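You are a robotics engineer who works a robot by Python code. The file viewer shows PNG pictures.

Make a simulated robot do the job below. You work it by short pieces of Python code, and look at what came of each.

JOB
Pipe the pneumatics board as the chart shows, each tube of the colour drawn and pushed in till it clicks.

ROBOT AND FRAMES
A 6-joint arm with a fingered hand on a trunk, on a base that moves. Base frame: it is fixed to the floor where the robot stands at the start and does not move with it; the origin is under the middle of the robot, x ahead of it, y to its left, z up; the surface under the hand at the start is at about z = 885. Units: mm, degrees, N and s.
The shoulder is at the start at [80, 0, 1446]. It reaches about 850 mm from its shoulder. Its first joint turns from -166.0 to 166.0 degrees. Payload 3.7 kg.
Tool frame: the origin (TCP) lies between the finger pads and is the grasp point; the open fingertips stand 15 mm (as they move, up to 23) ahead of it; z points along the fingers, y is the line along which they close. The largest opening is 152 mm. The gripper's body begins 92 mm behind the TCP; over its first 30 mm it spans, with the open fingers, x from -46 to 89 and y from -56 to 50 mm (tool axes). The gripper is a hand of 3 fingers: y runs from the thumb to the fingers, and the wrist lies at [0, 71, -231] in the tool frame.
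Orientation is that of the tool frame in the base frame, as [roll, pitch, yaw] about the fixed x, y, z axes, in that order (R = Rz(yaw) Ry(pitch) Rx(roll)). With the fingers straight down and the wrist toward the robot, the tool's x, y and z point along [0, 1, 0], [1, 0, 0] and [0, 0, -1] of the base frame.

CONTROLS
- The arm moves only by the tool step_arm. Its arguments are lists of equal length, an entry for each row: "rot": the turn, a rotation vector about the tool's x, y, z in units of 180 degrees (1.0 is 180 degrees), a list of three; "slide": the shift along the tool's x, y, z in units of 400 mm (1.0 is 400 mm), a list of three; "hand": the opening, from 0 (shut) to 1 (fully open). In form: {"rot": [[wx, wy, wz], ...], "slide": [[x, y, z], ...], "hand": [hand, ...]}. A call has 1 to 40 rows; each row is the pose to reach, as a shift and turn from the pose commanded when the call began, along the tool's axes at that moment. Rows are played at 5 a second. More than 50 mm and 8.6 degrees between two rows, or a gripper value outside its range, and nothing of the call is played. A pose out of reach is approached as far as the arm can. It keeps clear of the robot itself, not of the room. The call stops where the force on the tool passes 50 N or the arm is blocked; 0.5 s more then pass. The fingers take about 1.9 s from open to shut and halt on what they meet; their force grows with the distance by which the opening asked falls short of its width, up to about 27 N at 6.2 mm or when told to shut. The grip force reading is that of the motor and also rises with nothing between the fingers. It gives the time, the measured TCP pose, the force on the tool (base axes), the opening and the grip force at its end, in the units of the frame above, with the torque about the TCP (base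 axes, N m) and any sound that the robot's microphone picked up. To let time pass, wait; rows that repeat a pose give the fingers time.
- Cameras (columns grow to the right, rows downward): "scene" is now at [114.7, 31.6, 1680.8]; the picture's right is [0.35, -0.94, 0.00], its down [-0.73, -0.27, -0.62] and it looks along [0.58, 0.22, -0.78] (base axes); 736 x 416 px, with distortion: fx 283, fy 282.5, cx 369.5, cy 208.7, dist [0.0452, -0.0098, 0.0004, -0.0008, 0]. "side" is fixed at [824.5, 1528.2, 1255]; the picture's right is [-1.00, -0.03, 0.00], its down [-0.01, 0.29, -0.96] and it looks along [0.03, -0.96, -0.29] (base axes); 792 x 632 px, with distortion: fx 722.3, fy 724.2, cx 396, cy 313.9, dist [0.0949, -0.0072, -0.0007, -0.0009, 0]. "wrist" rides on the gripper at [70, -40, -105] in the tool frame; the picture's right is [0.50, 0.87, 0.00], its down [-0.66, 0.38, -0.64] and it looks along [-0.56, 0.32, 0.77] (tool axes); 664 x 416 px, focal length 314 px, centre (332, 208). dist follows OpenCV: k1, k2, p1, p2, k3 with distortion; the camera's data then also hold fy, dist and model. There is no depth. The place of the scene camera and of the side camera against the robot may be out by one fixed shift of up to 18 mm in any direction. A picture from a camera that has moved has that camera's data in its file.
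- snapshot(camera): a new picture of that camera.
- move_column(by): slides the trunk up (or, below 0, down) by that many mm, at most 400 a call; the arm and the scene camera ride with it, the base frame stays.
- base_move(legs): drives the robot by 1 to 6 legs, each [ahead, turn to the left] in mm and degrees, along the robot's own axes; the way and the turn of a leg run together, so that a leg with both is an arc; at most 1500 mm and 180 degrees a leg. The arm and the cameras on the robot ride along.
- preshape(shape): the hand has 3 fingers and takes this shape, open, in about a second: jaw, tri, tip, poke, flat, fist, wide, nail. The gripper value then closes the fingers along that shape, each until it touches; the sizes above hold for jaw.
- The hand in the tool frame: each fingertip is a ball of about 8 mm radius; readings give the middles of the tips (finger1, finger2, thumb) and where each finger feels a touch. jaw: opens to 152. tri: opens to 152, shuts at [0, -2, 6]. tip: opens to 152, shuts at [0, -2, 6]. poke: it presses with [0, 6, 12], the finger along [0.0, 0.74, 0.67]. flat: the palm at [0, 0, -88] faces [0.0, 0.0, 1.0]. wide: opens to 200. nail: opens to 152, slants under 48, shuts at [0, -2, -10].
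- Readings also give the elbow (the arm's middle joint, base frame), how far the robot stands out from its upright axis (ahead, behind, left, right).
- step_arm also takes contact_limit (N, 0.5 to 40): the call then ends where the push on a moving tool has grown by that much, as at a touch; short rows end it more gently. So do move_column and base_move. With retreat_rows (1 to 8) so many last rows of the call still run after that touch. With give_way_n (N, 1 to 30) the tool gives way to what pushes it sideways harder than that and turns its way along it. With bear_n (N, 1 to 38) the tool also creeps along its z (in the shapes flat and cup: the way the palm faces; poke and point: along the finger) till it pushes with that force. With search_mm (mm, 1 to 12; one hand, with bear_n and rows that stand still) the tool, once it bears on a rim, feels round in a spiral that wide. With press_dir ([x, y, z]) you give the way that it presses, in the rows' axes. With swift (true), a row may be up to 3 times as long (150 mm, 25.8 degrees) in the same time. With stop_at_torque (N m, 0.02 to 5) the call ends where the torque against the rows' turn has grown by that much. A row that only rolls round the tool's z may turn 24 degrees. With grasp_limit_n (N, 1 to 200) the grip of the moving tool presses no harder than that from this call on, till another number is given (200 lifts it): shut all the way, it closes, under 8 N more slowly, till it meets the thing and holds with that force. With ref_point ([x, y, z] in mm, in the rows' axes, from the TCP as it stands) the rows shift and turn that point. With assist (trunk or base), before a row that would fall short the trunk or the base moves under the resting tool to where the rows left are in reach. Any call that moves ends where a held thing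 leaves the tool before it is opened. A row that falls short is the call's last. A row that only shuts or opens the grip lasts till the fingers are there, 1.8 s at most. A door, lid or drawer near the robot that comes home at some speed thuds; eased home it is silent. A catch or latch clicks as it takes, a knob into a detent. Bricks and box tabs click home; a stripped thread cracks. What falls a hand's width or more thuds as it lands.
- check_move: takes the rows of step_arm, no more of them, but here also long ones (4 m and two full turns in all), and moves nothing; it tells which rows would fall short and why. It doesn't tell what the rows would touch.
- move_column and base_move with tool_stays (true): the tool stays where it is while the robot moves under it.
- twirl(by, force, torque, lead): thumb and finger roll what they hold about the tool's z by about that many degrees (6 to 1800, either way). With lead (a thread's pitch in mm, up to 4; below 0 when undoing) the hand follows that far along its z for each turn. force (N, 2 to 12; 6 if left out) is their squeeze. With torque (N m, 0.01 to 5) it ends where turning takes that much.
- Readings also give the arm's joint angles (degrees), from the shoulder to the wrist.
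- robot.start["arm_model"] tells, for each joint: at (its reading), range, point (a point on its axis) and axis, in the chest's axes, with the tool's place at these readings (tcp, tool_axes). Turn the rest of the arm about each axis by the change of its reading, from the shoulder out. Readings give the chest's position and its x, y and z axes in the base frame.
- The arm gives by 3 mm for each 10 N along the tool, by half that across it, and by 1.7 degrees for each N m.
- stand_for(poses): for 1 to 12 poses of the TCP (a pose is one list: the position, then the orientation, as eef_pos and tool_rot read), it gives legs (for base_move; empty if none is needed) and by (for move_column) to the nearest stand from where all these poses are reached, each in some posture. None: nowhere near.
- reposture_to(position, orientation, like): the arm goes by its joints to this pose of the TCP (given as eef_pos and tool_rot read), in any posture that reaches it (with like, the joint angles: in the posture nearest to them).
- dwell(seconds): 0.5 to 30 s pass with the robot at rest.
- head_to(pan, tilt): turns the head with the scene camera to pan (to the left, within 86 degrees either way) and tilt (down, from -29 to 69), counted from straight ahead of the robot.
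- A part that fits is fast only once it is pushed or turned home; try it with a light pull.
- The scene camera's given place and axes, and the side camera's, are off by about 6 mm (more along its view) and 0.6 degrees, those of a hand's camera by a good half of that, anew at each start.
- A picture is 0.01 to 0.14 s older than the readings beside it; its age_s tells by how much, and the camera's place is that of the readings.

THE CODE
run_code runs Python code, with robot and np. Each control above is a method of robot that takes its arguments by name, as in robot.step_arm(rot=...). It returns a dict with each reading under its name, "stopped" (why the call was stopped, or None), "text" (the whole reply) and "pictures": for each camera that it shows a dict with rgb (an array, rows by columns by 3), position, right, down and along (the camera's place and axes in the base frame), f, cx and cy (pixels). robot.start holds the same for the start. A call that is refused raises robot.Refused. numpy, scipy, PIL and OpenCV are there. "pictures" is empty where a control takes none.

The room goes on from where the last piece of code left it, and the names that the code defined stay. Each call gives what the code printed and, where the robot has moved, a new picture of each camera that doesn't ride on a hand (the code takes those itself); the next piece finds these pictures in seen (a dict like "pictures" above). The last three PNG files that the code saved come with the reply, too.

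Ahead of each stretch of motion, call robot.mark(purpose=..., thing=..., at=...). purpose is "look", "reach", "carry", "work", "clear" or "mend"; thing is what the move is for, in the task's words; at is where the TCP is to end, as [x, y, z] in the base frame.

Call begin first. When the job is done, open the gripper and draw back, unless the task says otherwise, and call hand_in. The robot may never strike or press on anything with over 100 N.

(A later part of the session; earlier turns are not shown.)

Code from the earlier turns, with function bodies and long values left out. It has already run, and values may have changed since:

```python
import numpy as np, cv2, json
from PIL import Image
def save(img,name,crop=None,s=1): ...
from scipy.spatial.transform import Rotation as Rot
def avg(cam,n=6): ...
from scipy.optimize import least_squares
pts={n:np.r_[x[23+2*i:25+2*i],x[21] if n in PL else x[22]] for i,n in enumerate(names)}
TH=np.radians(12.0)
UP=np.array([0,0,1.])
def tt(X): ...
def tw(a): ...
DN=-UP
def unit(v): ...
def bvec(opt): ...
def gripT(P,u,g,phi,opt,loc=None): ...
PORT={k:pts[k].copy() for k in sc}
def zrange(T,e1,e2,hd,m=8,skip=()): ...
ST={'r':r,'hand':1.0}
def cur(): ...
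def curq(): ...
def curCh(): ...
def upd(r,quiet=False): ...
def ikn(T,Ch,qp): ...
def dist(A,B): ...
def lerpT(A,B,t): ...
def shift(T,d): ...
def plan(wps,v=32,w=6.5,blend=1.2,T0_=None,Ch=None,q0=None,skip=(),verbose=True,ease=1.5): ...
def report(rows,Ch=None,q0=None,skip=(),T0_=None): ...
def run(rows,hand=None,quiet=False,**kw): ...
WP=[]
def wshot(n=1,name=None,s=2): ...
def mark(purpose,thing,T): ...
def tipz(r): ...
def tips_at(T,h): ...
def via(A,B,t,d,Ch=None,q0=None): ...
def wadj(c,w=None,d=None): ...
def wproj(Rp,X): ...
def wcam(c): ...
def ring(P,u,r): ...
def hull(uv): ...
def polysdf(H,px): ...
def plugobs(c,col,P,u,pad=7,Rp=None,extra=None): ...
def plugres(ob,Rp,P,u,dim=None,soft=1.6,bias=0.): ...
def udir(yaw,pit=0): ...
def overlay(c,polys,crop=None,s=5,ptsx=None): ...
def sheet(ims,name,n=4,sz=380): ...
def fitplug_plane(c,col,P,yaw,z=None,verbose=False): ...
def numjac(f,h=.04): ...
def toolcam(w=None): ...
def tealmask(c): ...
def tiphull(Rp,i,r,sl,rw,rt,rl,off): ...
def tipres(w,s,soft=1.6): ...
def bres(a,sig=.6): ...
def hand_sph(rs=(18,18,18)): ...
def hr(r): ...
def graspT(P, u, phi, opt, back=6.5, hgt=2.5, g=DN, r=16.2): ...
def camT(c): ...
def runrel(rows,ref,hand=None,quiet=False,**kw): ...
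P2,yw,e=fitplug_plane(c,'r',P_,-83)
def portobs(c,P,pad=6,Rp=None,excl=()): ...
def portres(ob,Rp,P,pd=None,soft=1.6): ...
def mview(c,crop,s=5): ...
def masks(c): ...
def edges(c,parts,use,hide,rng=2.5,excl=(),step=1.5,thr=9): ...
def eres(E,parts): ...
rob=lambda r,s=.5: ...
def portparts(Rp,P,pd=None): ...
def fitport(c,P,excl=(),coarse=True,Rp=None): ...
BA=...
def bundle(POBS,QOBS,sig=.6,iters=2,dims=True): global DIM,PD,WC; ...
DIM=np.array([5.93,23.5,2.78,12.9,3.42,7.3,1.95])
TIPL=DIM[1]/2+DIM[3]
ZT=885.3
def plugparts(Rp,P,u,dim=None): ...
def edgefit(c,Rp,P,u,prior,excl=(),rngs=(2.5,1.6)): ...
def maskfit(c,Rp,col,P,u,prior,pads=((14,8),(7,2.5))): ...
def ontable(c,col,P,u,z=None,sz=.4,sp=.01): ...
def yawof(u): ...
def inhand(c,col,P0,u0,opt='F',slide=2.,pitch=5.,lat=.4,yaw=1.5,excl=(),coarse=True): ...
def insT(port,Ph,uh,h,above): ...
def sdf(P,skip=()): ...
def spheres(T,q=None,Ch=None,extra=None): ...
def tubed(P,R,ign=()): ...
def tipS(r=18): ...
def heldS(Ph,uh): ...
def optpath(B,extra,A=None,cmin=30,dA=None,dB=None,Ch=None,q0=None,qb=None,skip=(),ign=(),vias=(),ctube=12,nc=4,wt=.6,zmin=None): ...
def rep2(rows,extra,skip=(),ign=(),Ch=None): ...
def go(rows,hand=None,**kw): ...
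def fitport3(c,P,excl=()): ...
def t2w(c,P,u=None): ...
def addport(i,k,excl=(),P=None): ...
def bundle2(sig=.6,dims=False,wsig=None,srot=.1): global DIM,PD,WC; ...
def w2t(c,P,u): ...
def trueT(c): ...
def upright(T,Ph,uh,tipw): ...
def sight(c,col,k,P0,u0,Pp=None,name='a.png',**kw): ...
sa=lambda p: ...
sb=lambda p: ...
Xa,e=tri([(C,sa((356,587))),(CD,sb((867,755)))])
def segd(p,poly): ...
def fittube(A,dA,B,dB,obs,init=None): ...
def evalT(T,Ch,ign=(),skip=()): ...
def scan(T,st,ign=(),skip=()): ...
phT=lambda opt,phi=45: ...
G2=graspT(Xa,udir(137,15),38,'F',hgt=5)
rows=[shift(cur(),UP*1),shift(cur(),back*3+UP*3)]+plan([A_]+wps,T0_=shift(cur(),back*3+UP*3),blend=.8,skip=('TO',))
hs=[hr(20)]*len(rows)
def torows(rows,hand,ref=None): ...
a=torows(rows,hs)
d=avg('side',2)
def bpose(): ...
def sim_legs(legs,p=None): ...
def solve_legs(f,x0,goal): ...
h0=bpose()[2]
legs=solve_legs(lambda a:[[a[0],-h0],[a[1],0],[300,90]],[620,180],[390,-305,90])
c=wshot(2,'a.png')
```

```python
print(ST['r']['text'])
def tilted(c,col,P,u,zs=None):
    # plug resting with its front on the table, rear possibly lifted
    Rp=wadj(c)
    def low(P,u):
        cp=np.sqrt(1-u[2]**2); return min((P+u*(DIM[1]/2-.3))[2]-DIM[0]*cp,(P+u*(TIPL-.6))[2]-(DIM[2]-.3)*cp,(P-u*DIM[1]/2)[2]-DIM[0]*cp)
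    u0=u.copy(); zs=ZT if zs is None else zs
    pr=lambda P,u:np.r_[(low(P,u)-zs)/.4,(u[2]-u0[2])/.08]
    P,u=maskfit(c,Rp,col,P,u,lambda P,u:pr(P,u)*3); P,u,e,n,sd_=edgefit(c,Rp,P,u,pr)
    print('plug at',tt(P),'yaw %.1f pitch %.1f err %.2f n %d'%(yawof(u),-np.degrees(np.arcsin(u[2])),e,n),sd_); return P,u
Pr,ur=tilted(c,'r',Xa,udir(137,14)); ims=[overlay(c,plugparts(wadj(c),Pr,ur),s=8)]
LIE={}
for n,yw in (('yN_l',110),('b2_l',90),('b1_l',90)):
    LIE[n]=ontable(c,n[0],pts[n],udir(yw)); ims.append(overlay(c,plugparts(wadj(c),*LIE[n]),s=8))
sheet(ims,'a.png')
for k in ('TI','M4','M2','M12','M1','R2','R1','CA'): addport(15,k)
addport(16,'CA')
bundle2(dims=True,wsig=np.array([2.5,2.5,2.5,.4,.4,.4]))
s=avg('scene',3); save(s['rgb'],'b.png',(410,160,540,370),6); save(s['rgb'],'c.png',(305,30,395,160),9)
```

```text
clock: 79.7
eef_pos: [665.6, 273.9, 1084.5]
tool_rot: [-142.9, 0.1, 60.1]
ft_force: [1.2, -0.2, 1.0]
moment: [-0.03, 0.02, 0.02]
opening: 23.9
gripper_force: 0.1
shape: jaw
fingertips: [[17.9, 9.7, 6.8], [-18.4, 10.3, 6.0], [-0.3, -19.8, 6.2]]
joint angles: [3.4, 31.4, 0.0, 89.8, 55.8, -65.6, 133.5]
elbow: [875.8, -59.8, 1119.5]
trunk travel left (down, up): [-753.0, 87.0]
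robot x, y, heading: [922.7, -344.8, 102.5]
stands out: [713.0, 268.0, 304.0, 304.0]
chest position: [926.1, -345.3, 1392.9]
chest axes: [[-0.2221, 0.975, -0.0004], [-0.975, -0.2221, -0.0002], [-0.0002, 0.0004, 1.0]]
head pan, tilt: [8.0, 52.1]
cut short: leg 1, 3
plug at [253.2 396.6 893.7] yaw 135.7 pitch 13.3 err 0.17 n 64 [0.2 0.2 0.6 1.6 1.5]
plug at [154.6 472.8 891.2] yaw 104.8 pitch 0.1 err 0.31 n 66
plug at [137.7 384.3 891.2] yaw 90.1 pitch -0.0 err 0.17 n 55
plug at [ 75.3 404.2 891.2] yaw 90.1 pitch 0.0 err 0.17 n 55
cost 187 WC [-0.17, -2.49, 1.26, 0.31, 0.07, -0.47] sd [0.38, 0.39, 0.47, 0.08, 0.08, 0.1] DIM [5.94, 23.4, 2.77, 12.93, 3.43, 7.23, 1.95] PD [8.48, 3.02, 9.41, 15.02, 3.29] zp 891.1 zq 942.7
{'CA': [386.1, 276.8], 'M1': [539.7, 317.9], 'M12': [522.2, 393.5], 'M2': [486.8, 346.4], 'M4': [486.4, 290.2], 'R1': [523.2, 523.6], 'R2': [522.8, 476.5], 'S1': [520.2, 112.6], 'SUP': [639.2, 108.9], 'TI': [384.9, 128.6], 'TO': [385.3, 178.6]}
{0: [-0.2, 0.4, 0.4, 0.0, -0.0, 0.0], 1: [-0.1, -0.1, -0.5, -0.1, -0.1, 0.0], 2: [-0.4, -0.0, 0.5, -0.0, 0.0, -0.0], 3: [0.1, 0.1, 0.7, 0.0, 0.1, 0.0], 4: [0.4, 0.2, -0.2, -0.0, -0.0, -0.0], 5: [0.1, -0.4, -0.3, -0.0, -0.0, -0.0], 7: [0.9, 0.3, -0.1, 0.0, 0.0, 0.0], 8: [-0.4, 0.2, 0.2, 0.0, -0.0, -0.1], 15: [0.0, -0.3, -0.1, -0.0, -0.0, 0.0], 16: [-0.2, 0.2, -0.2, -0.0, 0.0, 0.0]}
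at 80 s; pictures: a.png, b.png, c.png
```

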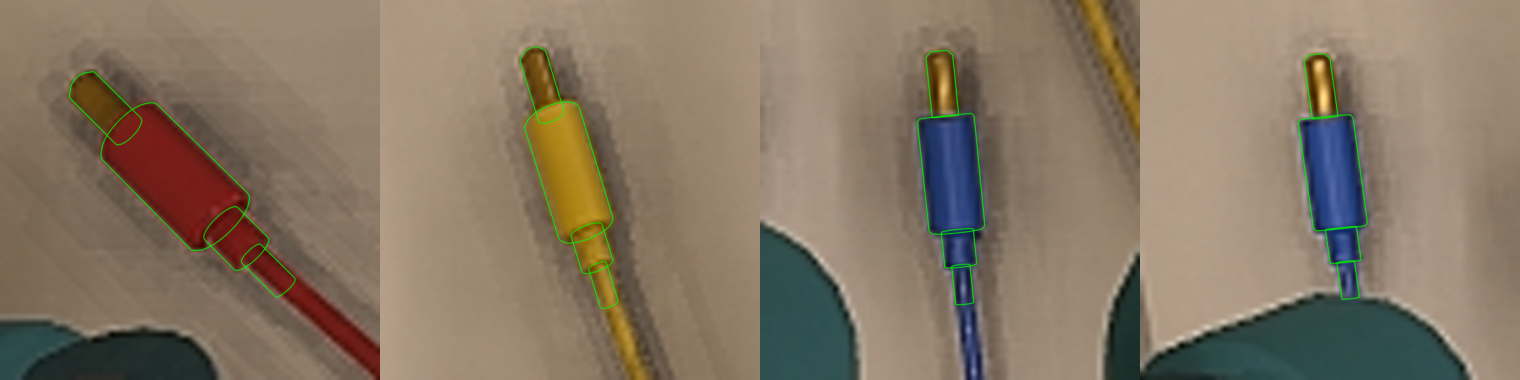

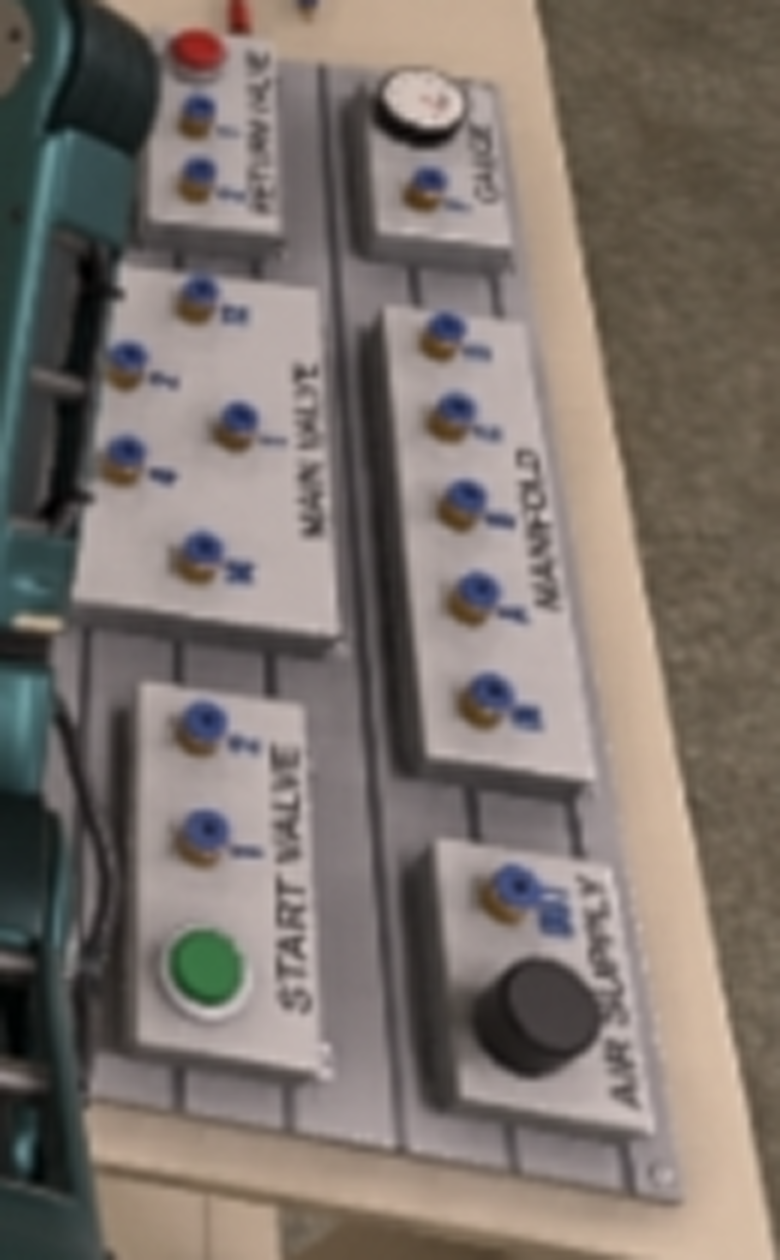

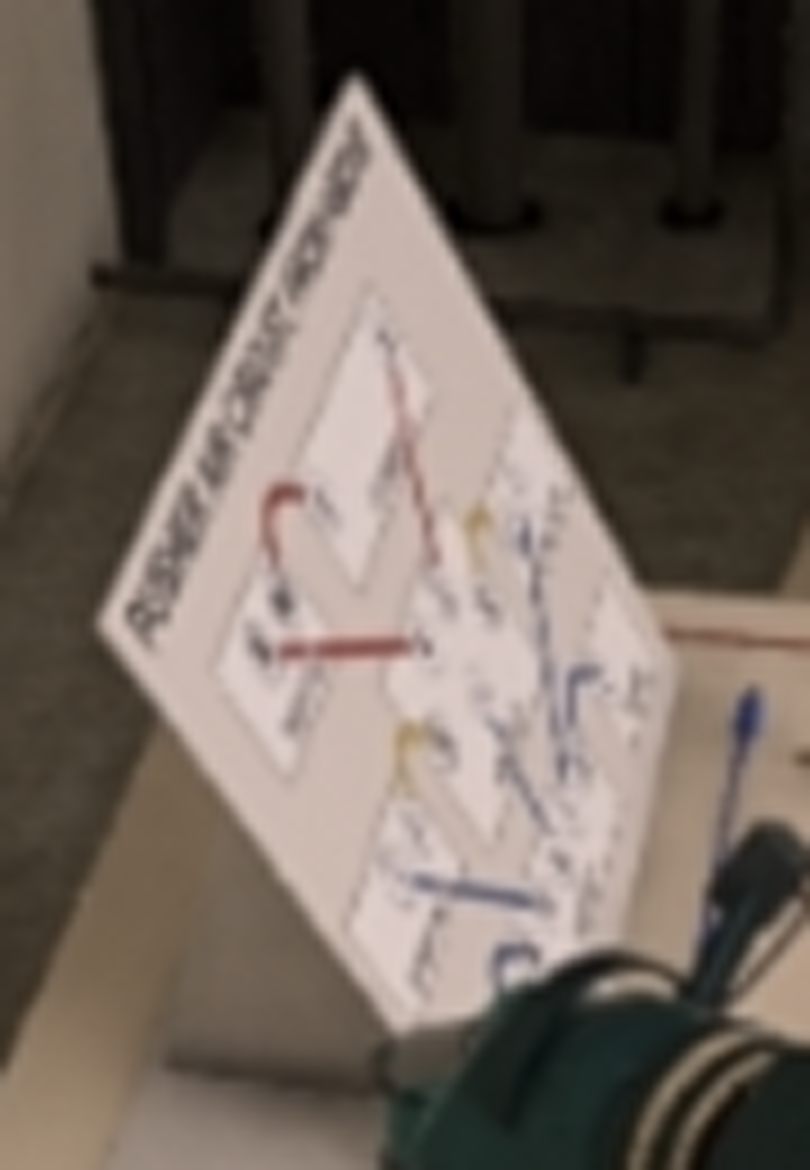

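```python
ZP=942.7; ZA=891.1; ZT=885.2
def setports():
    ks=list(BA['port']); A=np.array([tt(pts[k])[:2] for k in ks]); B=np.array([tt(np.r_[BA['port'][k],0])[:2] for k in ks]); M=np.linalg.lstsq(np.c_[A,np.ones(len(A))],B,rcond=None)[0]
    for k in PORT: PORT[k]=np.r_[BA['port'][k],ZP] if k in BA['port'] else tw(np.r_[np.r_[tt(pts[k])[:2],1]@M,ZP])
setports()
P3,u3=ontable(WP[6],'r',P2,udir(-83)); print(w2t(WP[6],P3,u3))
Pr,ur=tilted(c,'r',Pr,ur)
def graspT(P,u,phi,opt,back=7.,deep=1.,g=DN):
    g=unit(g-u*(g@u)); return gripT(P-u*back+g*deep,u,g,phi,opt,bvec(opt)*8.2+[.5,0,9.9])
for phi in (34,38):
    G=graspT(Pr,ur,phi,'F'); print(phi,evalT(G,curCh()))
print([(h,evalT(insT(PORT['CA'],*phT('F'),h,-20),curCh(),('r1',),('CA',)),evalT(insT(PORT['CA'],*phT('F'),h,15),curCh(),('r1',),('CA',))[0]) for h in (-30,-20,-10,0)])
G=graspT(Pr,ur,37,'F'); PRE=shift(G,UP*16)
wps=optpath(PRE,tipS(20),dB=DN,ctube=15,wt=1.); rows=plan(wps,blend=.8); rep2(rows,tipS(20))
```

```text
plug at [217.9  71.4 891.2] yaw -85.5 pitch 0.1 err 0.25 n 59
(array([ 1.5,  5.4, 13.1]), array([ 0. , -0.6,  0.8]))
plug at [253.1 396.3 893.6] yaw 135.8 pitch 13.4 err 0.18 n 65 [0.2 0.2 0.5 1.4 1.3]
34 (25, 16, -11)
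38 (28, 20, -3)
[(-30, (4, 39, 500), 19), (-20, (21, 44, 500), 13), (-10, (16, 45, 500), 9), (0, (12, 45, 500), 5)]
rows 7 min margin 33@6 min clear 28@6 max dq 9 max step [35.2  1.5] end q [  3  31  53  81 -48  91]
 path [[260, 370, 1079], [259, 375, 1053], [258, 381, 1022], [258, 386, 987], [258, 390, 955], [258, 391, 929], [258, 391, 923]]
 clear [150, 128, 100, 69, 47, 24, 18]
 tubes [138, 119, 94, 67, 37, 13, 7]
at 80 s; pictures: none, as the robot has not moved
```

```python
G=graspT(Pr,ur,38,'F'); PRE=shift(G,UP*16)
mark('reach','red tube, second plug',G)
rows=plan([PRE],blend=1.2,v=30); go(rows,hr(20))
c=wshot(2); Pr,ur=tilted(c,'r',Pr,ur)
Image.fromarray(overlay(c,plugparts(wadj(c),Pr,ur),(230,70,450,290),4)).save('a.png')
d=avg('side',2); save(d['rgb'],'b.png',(360,150,600,330),5)
```

```text
rows 8 min margin 34@7 min clear 28@7 max dq 9 max step [33.   0.5] end q [  3  31  54  79 -48  93]
t 81.7 stop: None | tbl [258.3 390.7 922.1] F [ 0.1 -0.9 -0.2] open 23.9 grip 0.1 q [  3  31  53  80 -47  93] zc 1393.1
    fingertips: [[17.9, 9.7, 6.8], [-18.4, 10.3, 6.0], [-0.3, -19.8, 6.2]]
    joints allow a turn about the tool's z of: [30.0, -50.0]
wrist picture 17
plug at [252.3 396.8 893.5] yaw 136.0 pitch 13.1 err 0.24 n 85 [0.2 0.2 0.5 0.5 0.8]
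at 82 s; pictures: scene, side, a.png, b.png
```

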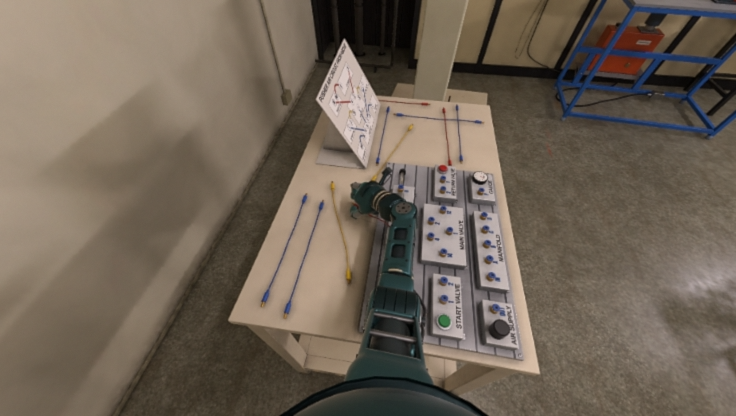

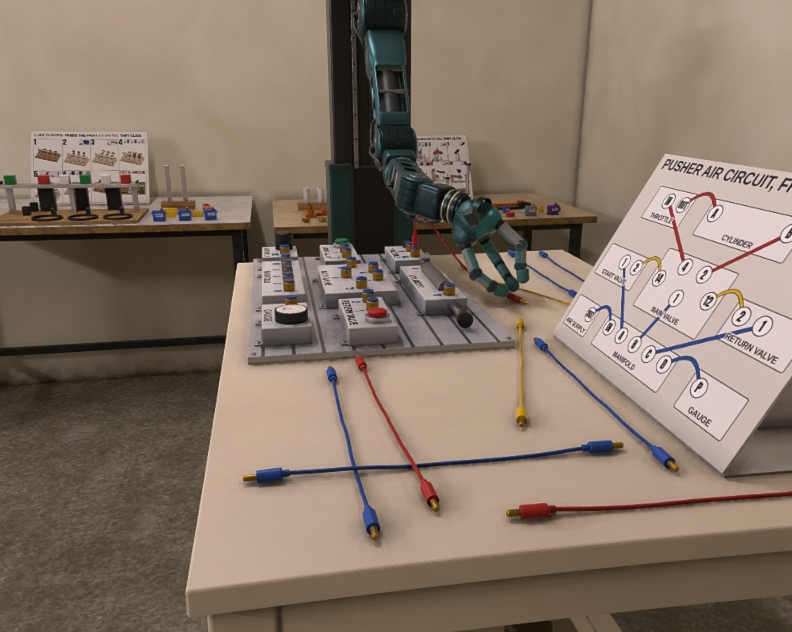

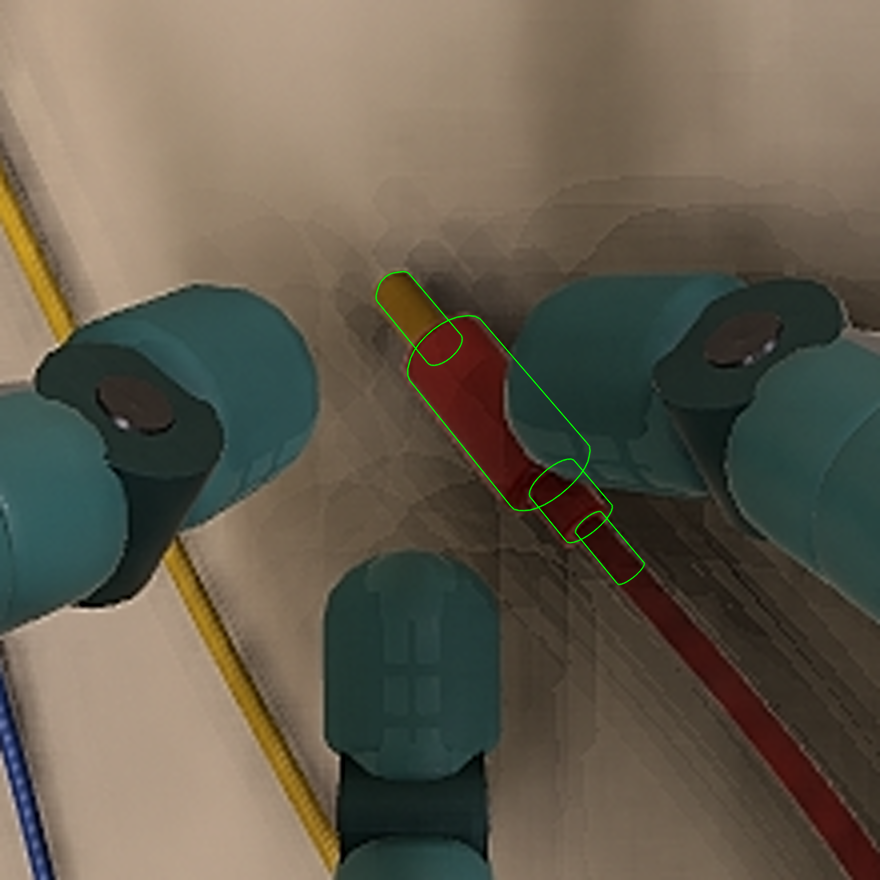

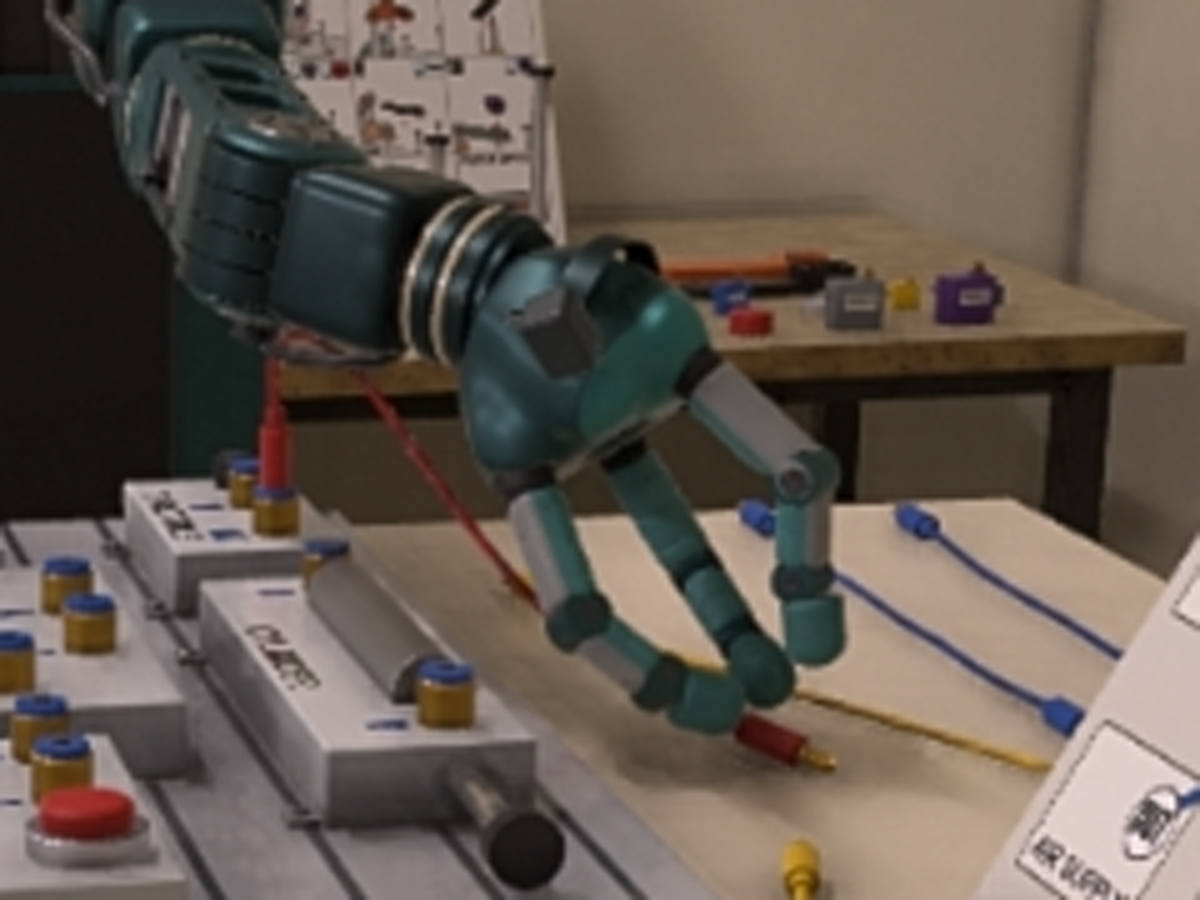

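```python
G=graspT(Pr,ur,38,'F'); Tc=trueT(c)
rows=[lerpT(Tc,shift(G,UP*.5),t) for t in (.3,.7,.95,1)]
r=runrel(rows,Tc,hr(20))
c=wshot(2); Pr2,ur2=tilted(c,'r',Pr,ur); print(w2t(c,Pr2-ur2*7,ur2))
Image.fromarray(overlay(c,plugparts(wadj(c),Pr2,ur2),(230,70,450,290),4)).save('a.png')
```

```text
t 82.7 stop: None | tbl [258.3 391.  906.8] F [ 0.5  0.2 -0.3] open 23.9 grip 0.0 q [  3  32  47  85 -47  86] zc 1393.1
    fingertips: [[17.9, 9.7, 6.8], [-18.4, 10.3, 6.0], [-0.3, -19.8, 6.2]]
    joints allow a turn about the tool's z of: [30.0, -30.0]
wrist picture 18
plug at [253.4 396.  894.4] yaw 135.9 pitch 14.2 err 0.25 n 124 [0.2 0.1 0.4 0.4 0.7]
(array([0.8, 6.3, 9.1]), array([ 0. , -0.6,  0.8]))
at 83 s; pictures: scene, side, a.png
```

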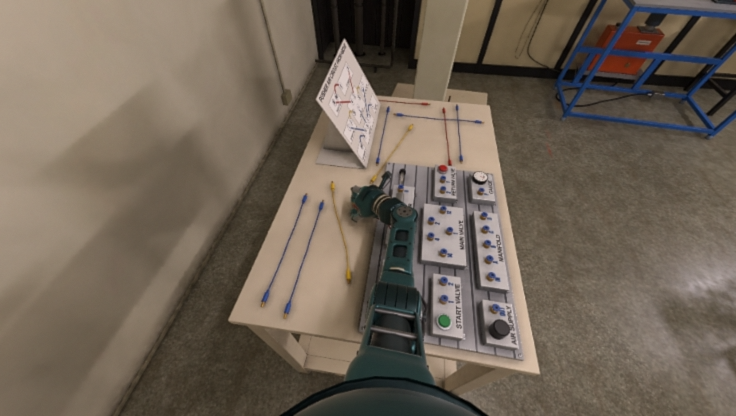

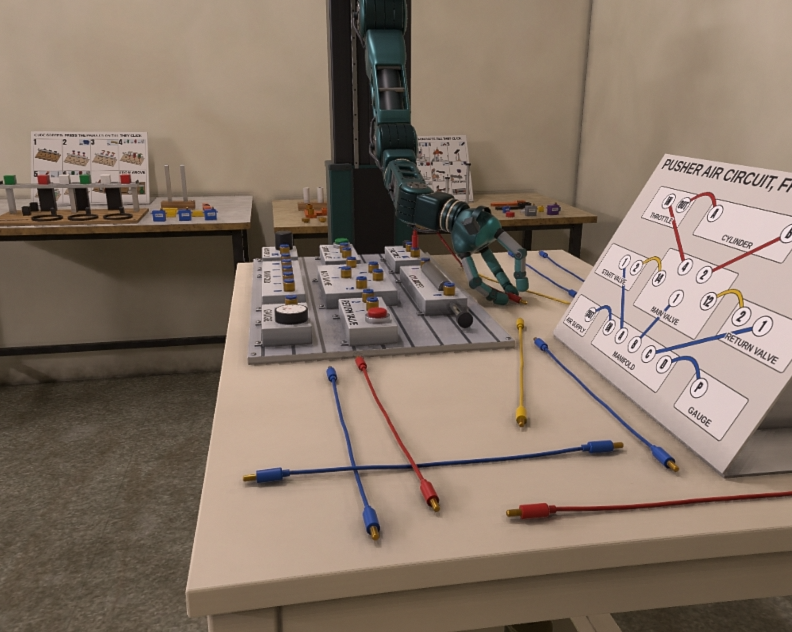

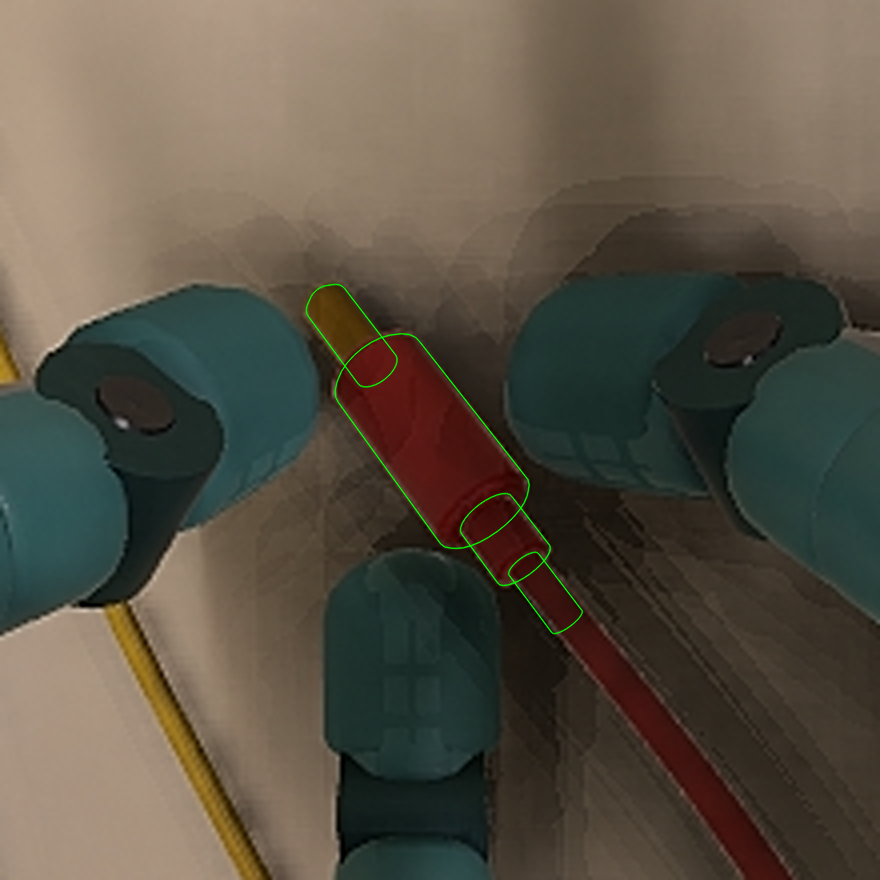

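```python
Tc=trueT(c); P0,u0=w2t(c,Pr2,ur2)
r=runrel([Tc]*3,Tc,[hr(15),0,0])
c=wshot(2); Ph,uh=inhand(c,'r',P0,u0,pitch=15,yaw=3,lat=.7); print(P0,u0)
Image.fromarray(np.concatenate([overlay(c,[],(270,110,420,260),5),overlay(c,plugparts(toolcam(),Ph,uh),(270,110,420,260),5)],1)).save('a.png')
```

```text
t 84.4 stop: None | tbl [258.2 391.  907.3] F [ 0.6 -0.3  0.3] open 13.8 grip 26.8 q [  3  32  47  84 -47  86] zc 1393.1
    mean force: [0.16, 0.07, 0.19]
    fingertips: [[11.4, 5.7, 3.8], [-9.7, 6.7, 4.4], [-0.4, -0.4, -3.1]]
    touch: [[5.5, 6.6, 5.2], [-5.0, 7.0, 3.9], [0.2, 1.9, 5.0]]
    joints allow a turn about the tool's z of: [30.0, -30.0]
wrist picture 19
in hand P [ 0.9  2.5 14.4] u [0.019, -0.596, 0.803] phi 36.6 tip [  1.3 -12.2  34.2] err 0.18 n 52 [0.3 0.2 0.6 0.7 0.5]
[ 0.8  2.1 14.7] [ 0.  -0.6  0.8]
at 84 s; pictures: scene, side, a.png
```

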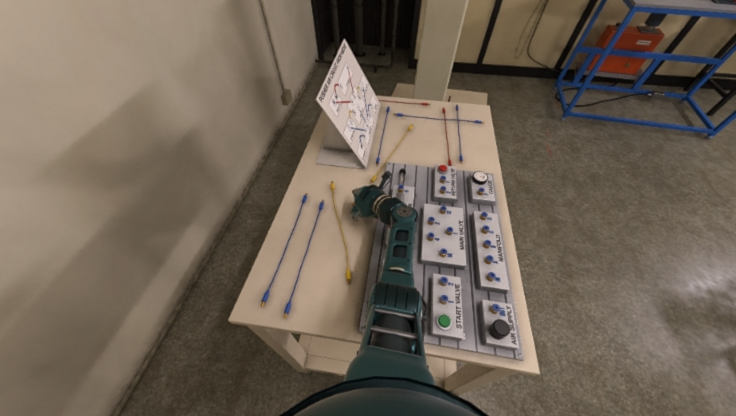

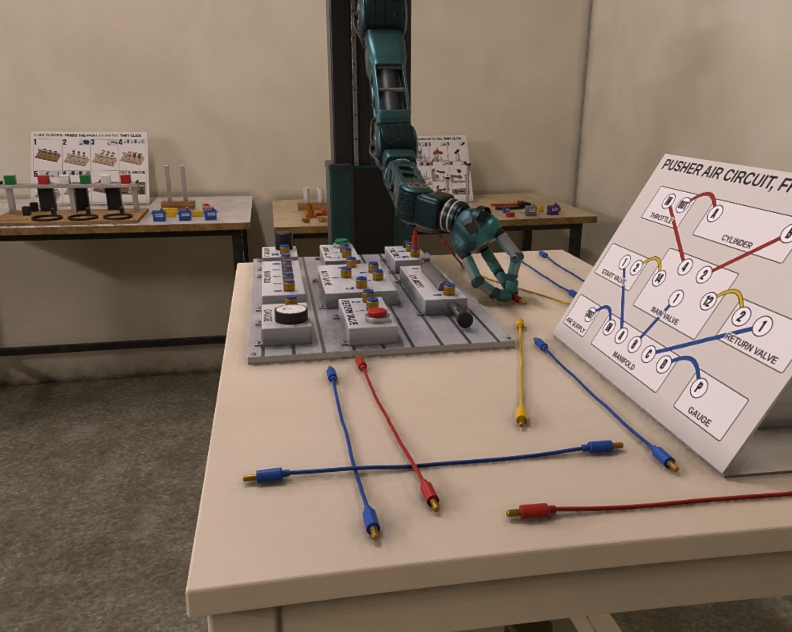

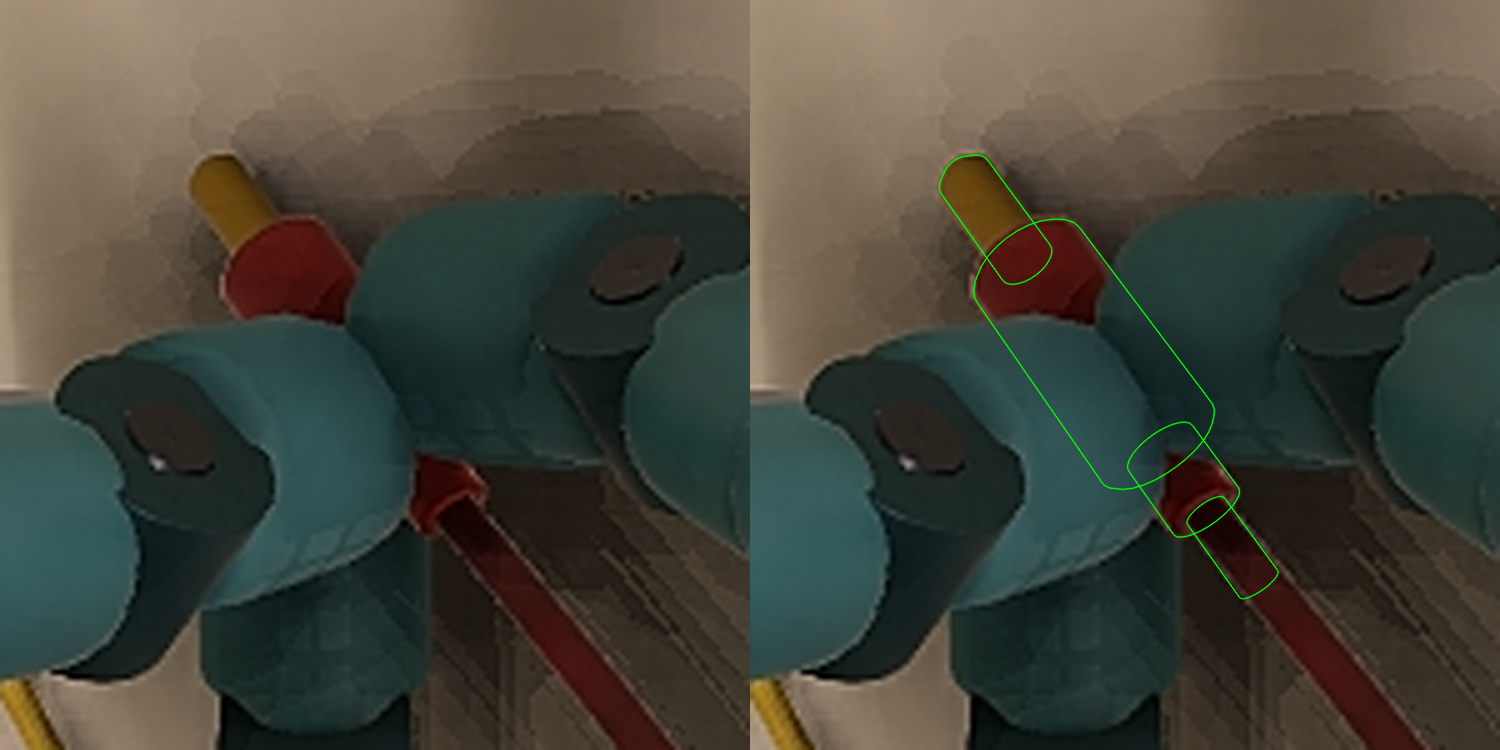

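```python
mark('carry','red tube, second plug to cylinder A',PORT['CA']+20*UP)
def pitched(Ph,uh,deg):
    g=unit(np.array([0,0,1.])-uh*uh[2]); u=np.cos(np.radians(deg))*uh-np.sin(np.radians(deg))*g; return Ph-uh*6+u*6,u
H=insT(PORT['CA'],*pitched(Ph,uh,3),-20,12); X_=heldS(Ph,uh)
A_=shift(cur(),UP*14)
wps=optpath(H,X_,A=A_,dA=UP,dB=DN,skip=('CA',),ign=('r1',),cmin=28); rows=[shift(cur(),UP*2.5),shift(cur(),UP*7)]+plan([A_]+wps,T0_=shift(cur(),UP*7),skip=('CA',),blend=.8); mc=rep2(rows,X_,('CA',),('r1',))
print([round(np.linalg.norm(T[:3,3]-PORT['TO']-UP*31)) for T in rows])
```

```text
rows 16 min margin 9@12 min clear 23@0 max dq 8 max step [21.   7.1] end q [  -9   46   57    1 -105  119]
 path [[258, 391, 910], [258, 391, 918], [267, 384, 943], [289, 361, 961], [314, 335, 978], [339, 310, 991], [360, 292, 997], [373, 282, 996], [376, 280, 989]]
 clear [3, 8, 12, 25, 33, 40, 44, 44, 43, 43, 41, 34, 27, 27, 28, 27, 24, 24]
[256, 255, 254, 249, 239, 223, 207, 188, 172, 155, 141, 129, 119, 111, 106, 103, 103, 103]
at 84 s; pictures: none, as the robot has not moved
```

```python
r=go(rows,0); c=wshot(2,'b.png')
Ph2,uh2,Pp=sight(c,'r','CA',Ph,uh,pitch=15,yaw=4,lat=.7)
d=avg('side',2); save(d['rgb'],'c.png',(360,130,600,320),5)
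```

```text
t 88.5 stop: None | tbl [376.2 281.7 989.8] F [-0.3 -0.  -0.2] open 13.3 grip 27.3 q [ -10   46   57    1 -105  119] zc 1393.1
    fingertips: [[9.9, 5.9, 4.9], [-9.7, 6.7, 4.4], [-0.3, 1.1, -2.0]]
    touch: [[5.0, 8.2, 8.1], [-5.2, 6.9, 7.9], -]
    joints allow a turn about the tool's z of: [60.0, -30.0]
wrist picture 20
in hand P [ 1.   2.3 14.2] u [0.022, -0.67, 0.742] phi 42.1 tip [  1.6 -14.3  32.5] err 0.22 n 56 [0.3 0.2 0.5 0.8 0.7]
port [385.  277.  942.7] err 0.24 free [385.  277.  942.8] | tip-port [-1.5  1.5 12.9] tilt [-2.3  0.9]
at 89 s; pictures: scene, side, b.png, a.png, c.png
```

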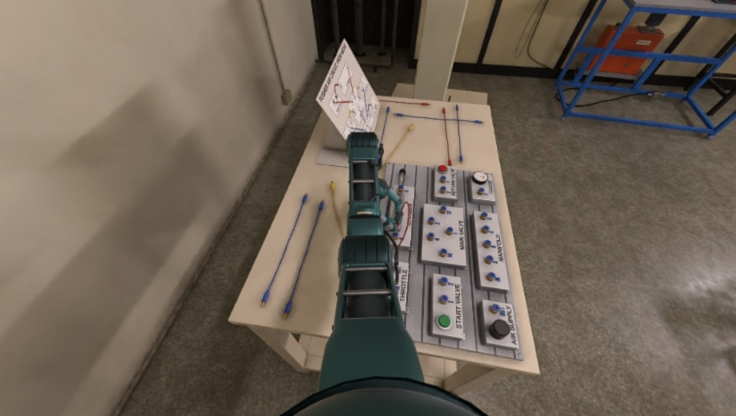

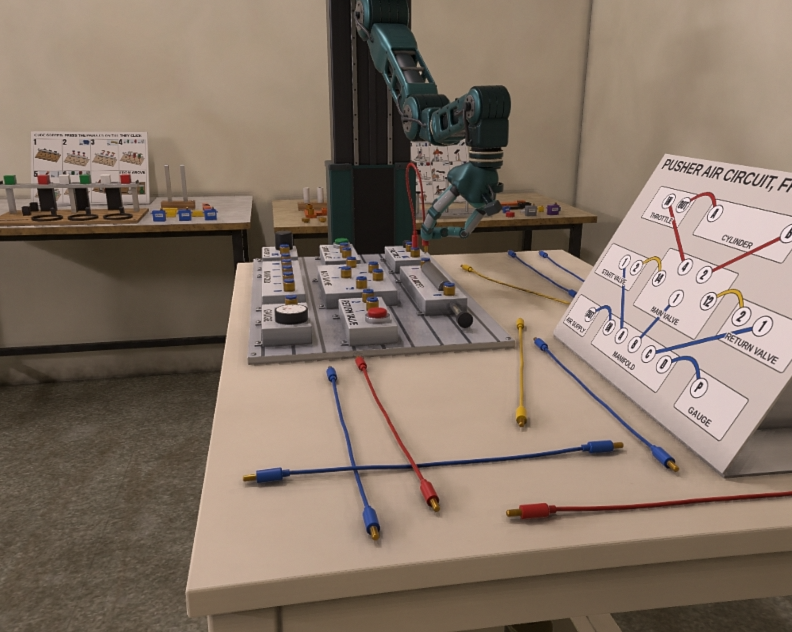

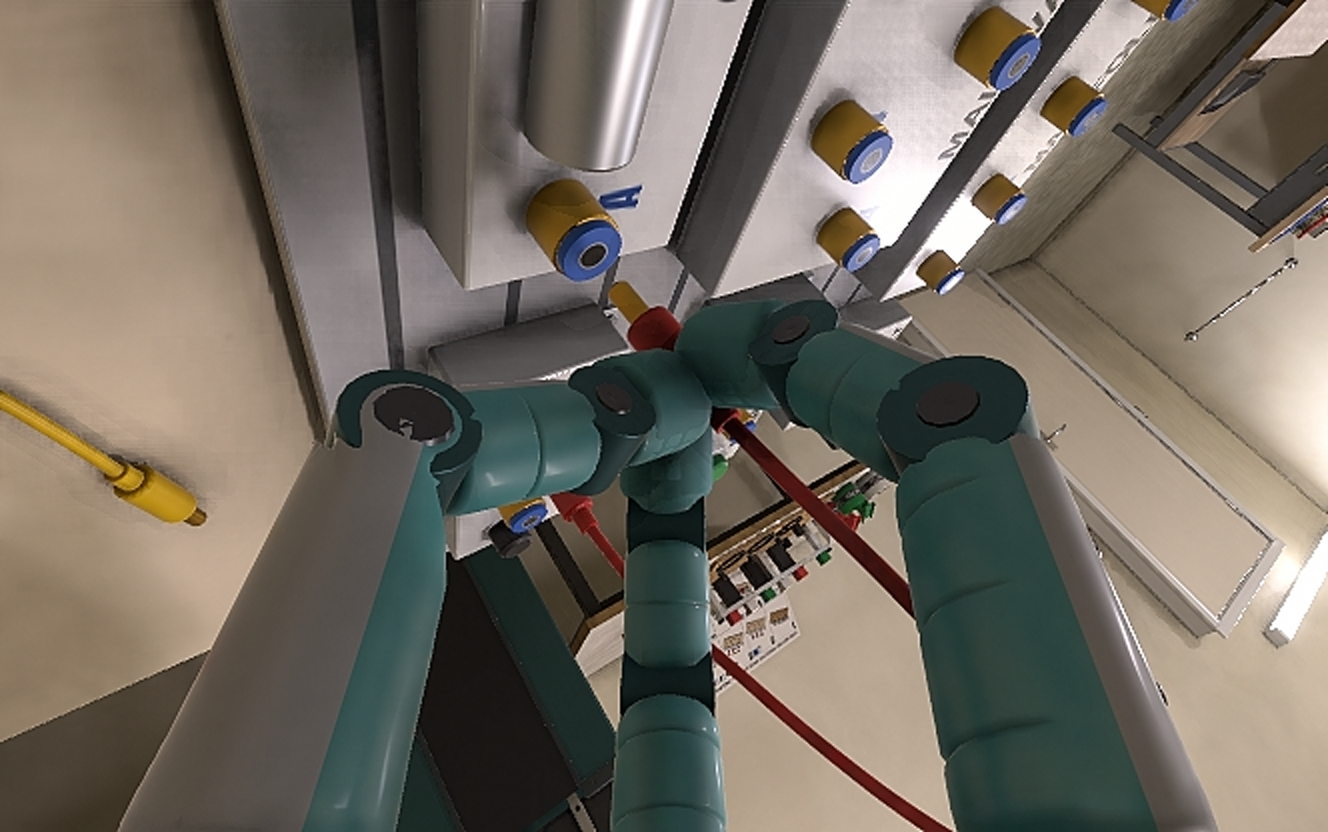

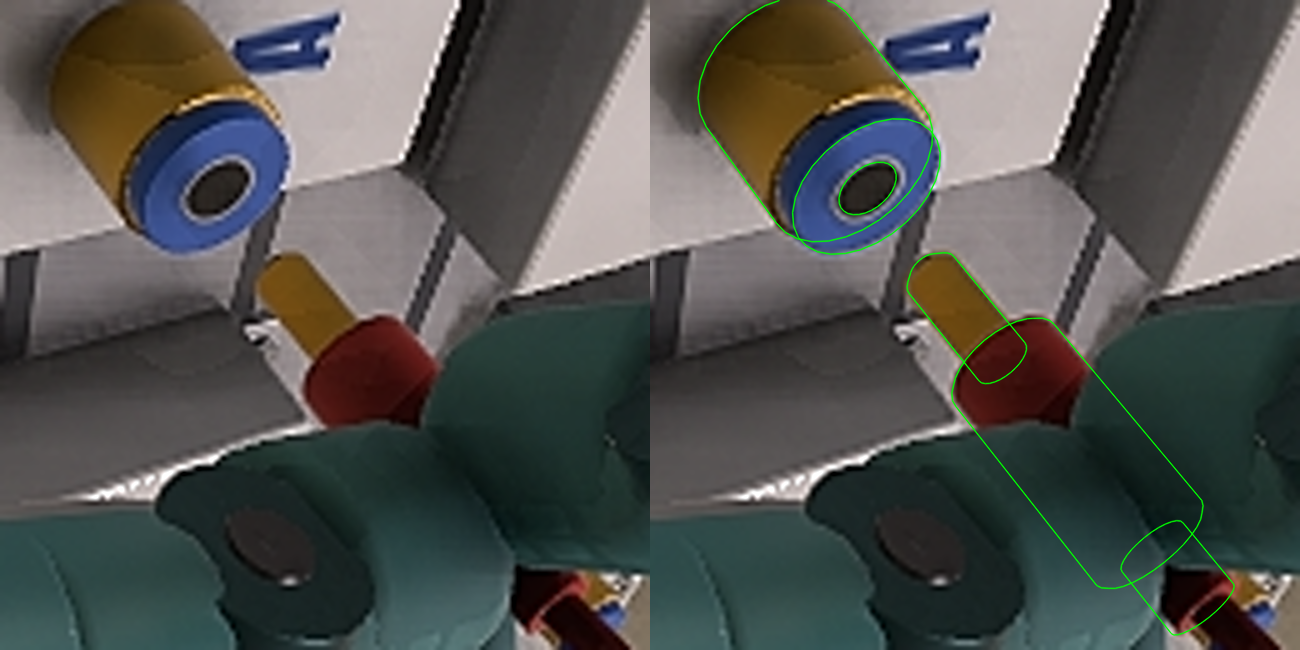

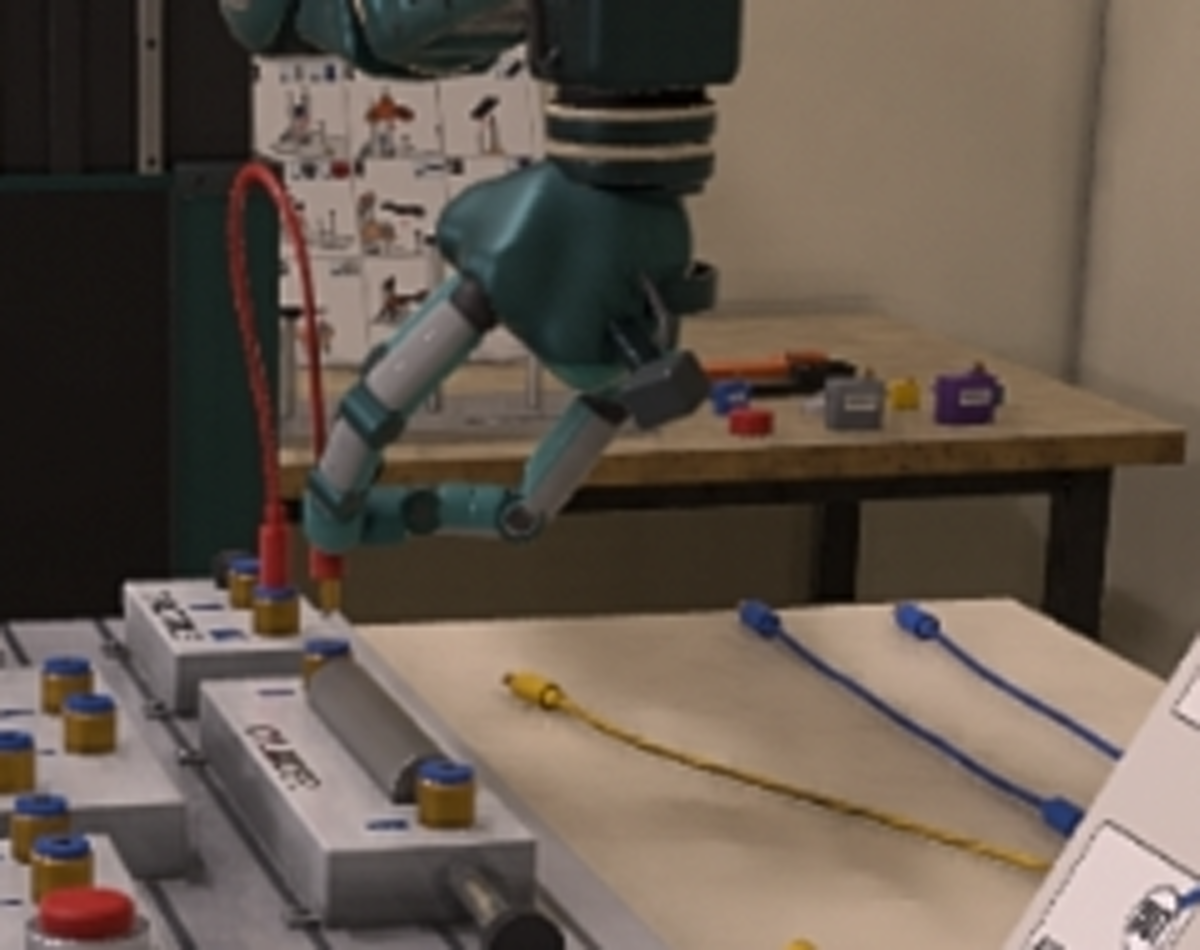

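```python
Ph,uh=Ph2,uh2
def lower_to(c,Ph,uh,Pp,above=3,n=3):
    Tc=trueT(c); B=upright(Tc,Ph,uh,Pp+UP*above)
    return runrel([lerpT(Tc,B,t) for t in ((.35,.75,1) if n==3 else (.2,.55,.85,1))],Tc,0)
def feed(c,Ph,uh,Pp,bias=None):
    Tc=trueT(c); tip,uw=t2w(c,Ph+uh*TIPL,uh); z0=tip[2]-Pp[2]
    view=Pp-wadj(c)[1]; view[2]=0; tgt=Pp-unit(view)*.3 if bias is None else Pp+bias
    B=upright(Tc,Ph,uh,np.r_[tgt[:2],tip[2]])
    zs=[z0*.3,z0*.6]+list(z0+np.array([1,3.5,6,8.5,11,13]))
    r=runrel([shift(B,DN*z) for z in zs],Tc,0,contact_limit=5.5)
    c2=wshot(1); dep=Tc[2,3]-trueT(c2)[2,3]-z0; print('stem depth about %.1f'%dep); return c2,dep
lower_to(c,Ph,uh,Pp); c=wshot(2); Ph,uh,Pp=sight(c,'r','CA',Ph,uh,Pp,coarse=False)
tip,uw=t2w(c,Ph+uh*TIPL,uh)
if np.linalg.norm((tip-Pp)[:2])<2.2:
    mark('work','red tube, push into cylinder A',Pp+UP*18)
    c,dep=feed(c,Ph,uh,Pp); save(c['rgb'],'b.png',(250,90,400,240),5)
```

```text
t 89.6 stop: None | tbl [375.7 280.  979.9] F [0.2 0.4 0.2] open 13.2 grip 26.8 q [ -10   47   53   -1 -102  120] zc 1393.1
    fingertips: [[9.9, 5.9, 4.9], [-9.7, 6.7, 4.4], [-0.3, 1.1, -2.0]]
    touch: [[4.7, 7.9, 7.8], [-4.3, 7.1, 7.8], -]
    joints allow a turn about the tool's z of: [60.0, -30.0]
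wrist picture 21
in hand P [ 0.9  2.2 14.7] u [0.004, -0.653, 0.758] phi 40.7 tip [  1.  -13.9  33.3] err 0.17 n 55 [0.3 0.2 0.4 0.7 0.6]
port [384.3 278.3 942.7] err 0.33 free [385.2 277.2 941.6] | tip-port [ 1.1 -1.6  1. ] tilt [ 0.6 -1.2]
t 91.8 stop: stopped in row 8: the force on the tool changed by as much as was asked; the commanded pose now lies on the row's line, as far along as the tool got | tbl [374.8 279.9 969.9] F [ 0.7 -0.4  0. ] open 13.4 grip 27.1 q [ -10   46   53   -1 -100  120] zc 1393.0
    fingertips: [[9.9, 5.9, 4.9], [-9.7, 6.7, 4.4], [-0.3, 1.1, -2.0]]
    touch: [[6.1, 7.8, 7.7], [-5.1, 7.2, 8.6], -]
    joints allow a turn about the tool's z of: [60.0, -30.0]
    stopped in row 8: the force on the tool changed by as much as was asked; the commanded pose now lies on the row's line, as far along as the tool got
wrist picture 22
stem depth about 6.1
at 92 s; pictures: scene, side, a.png, b.png
```

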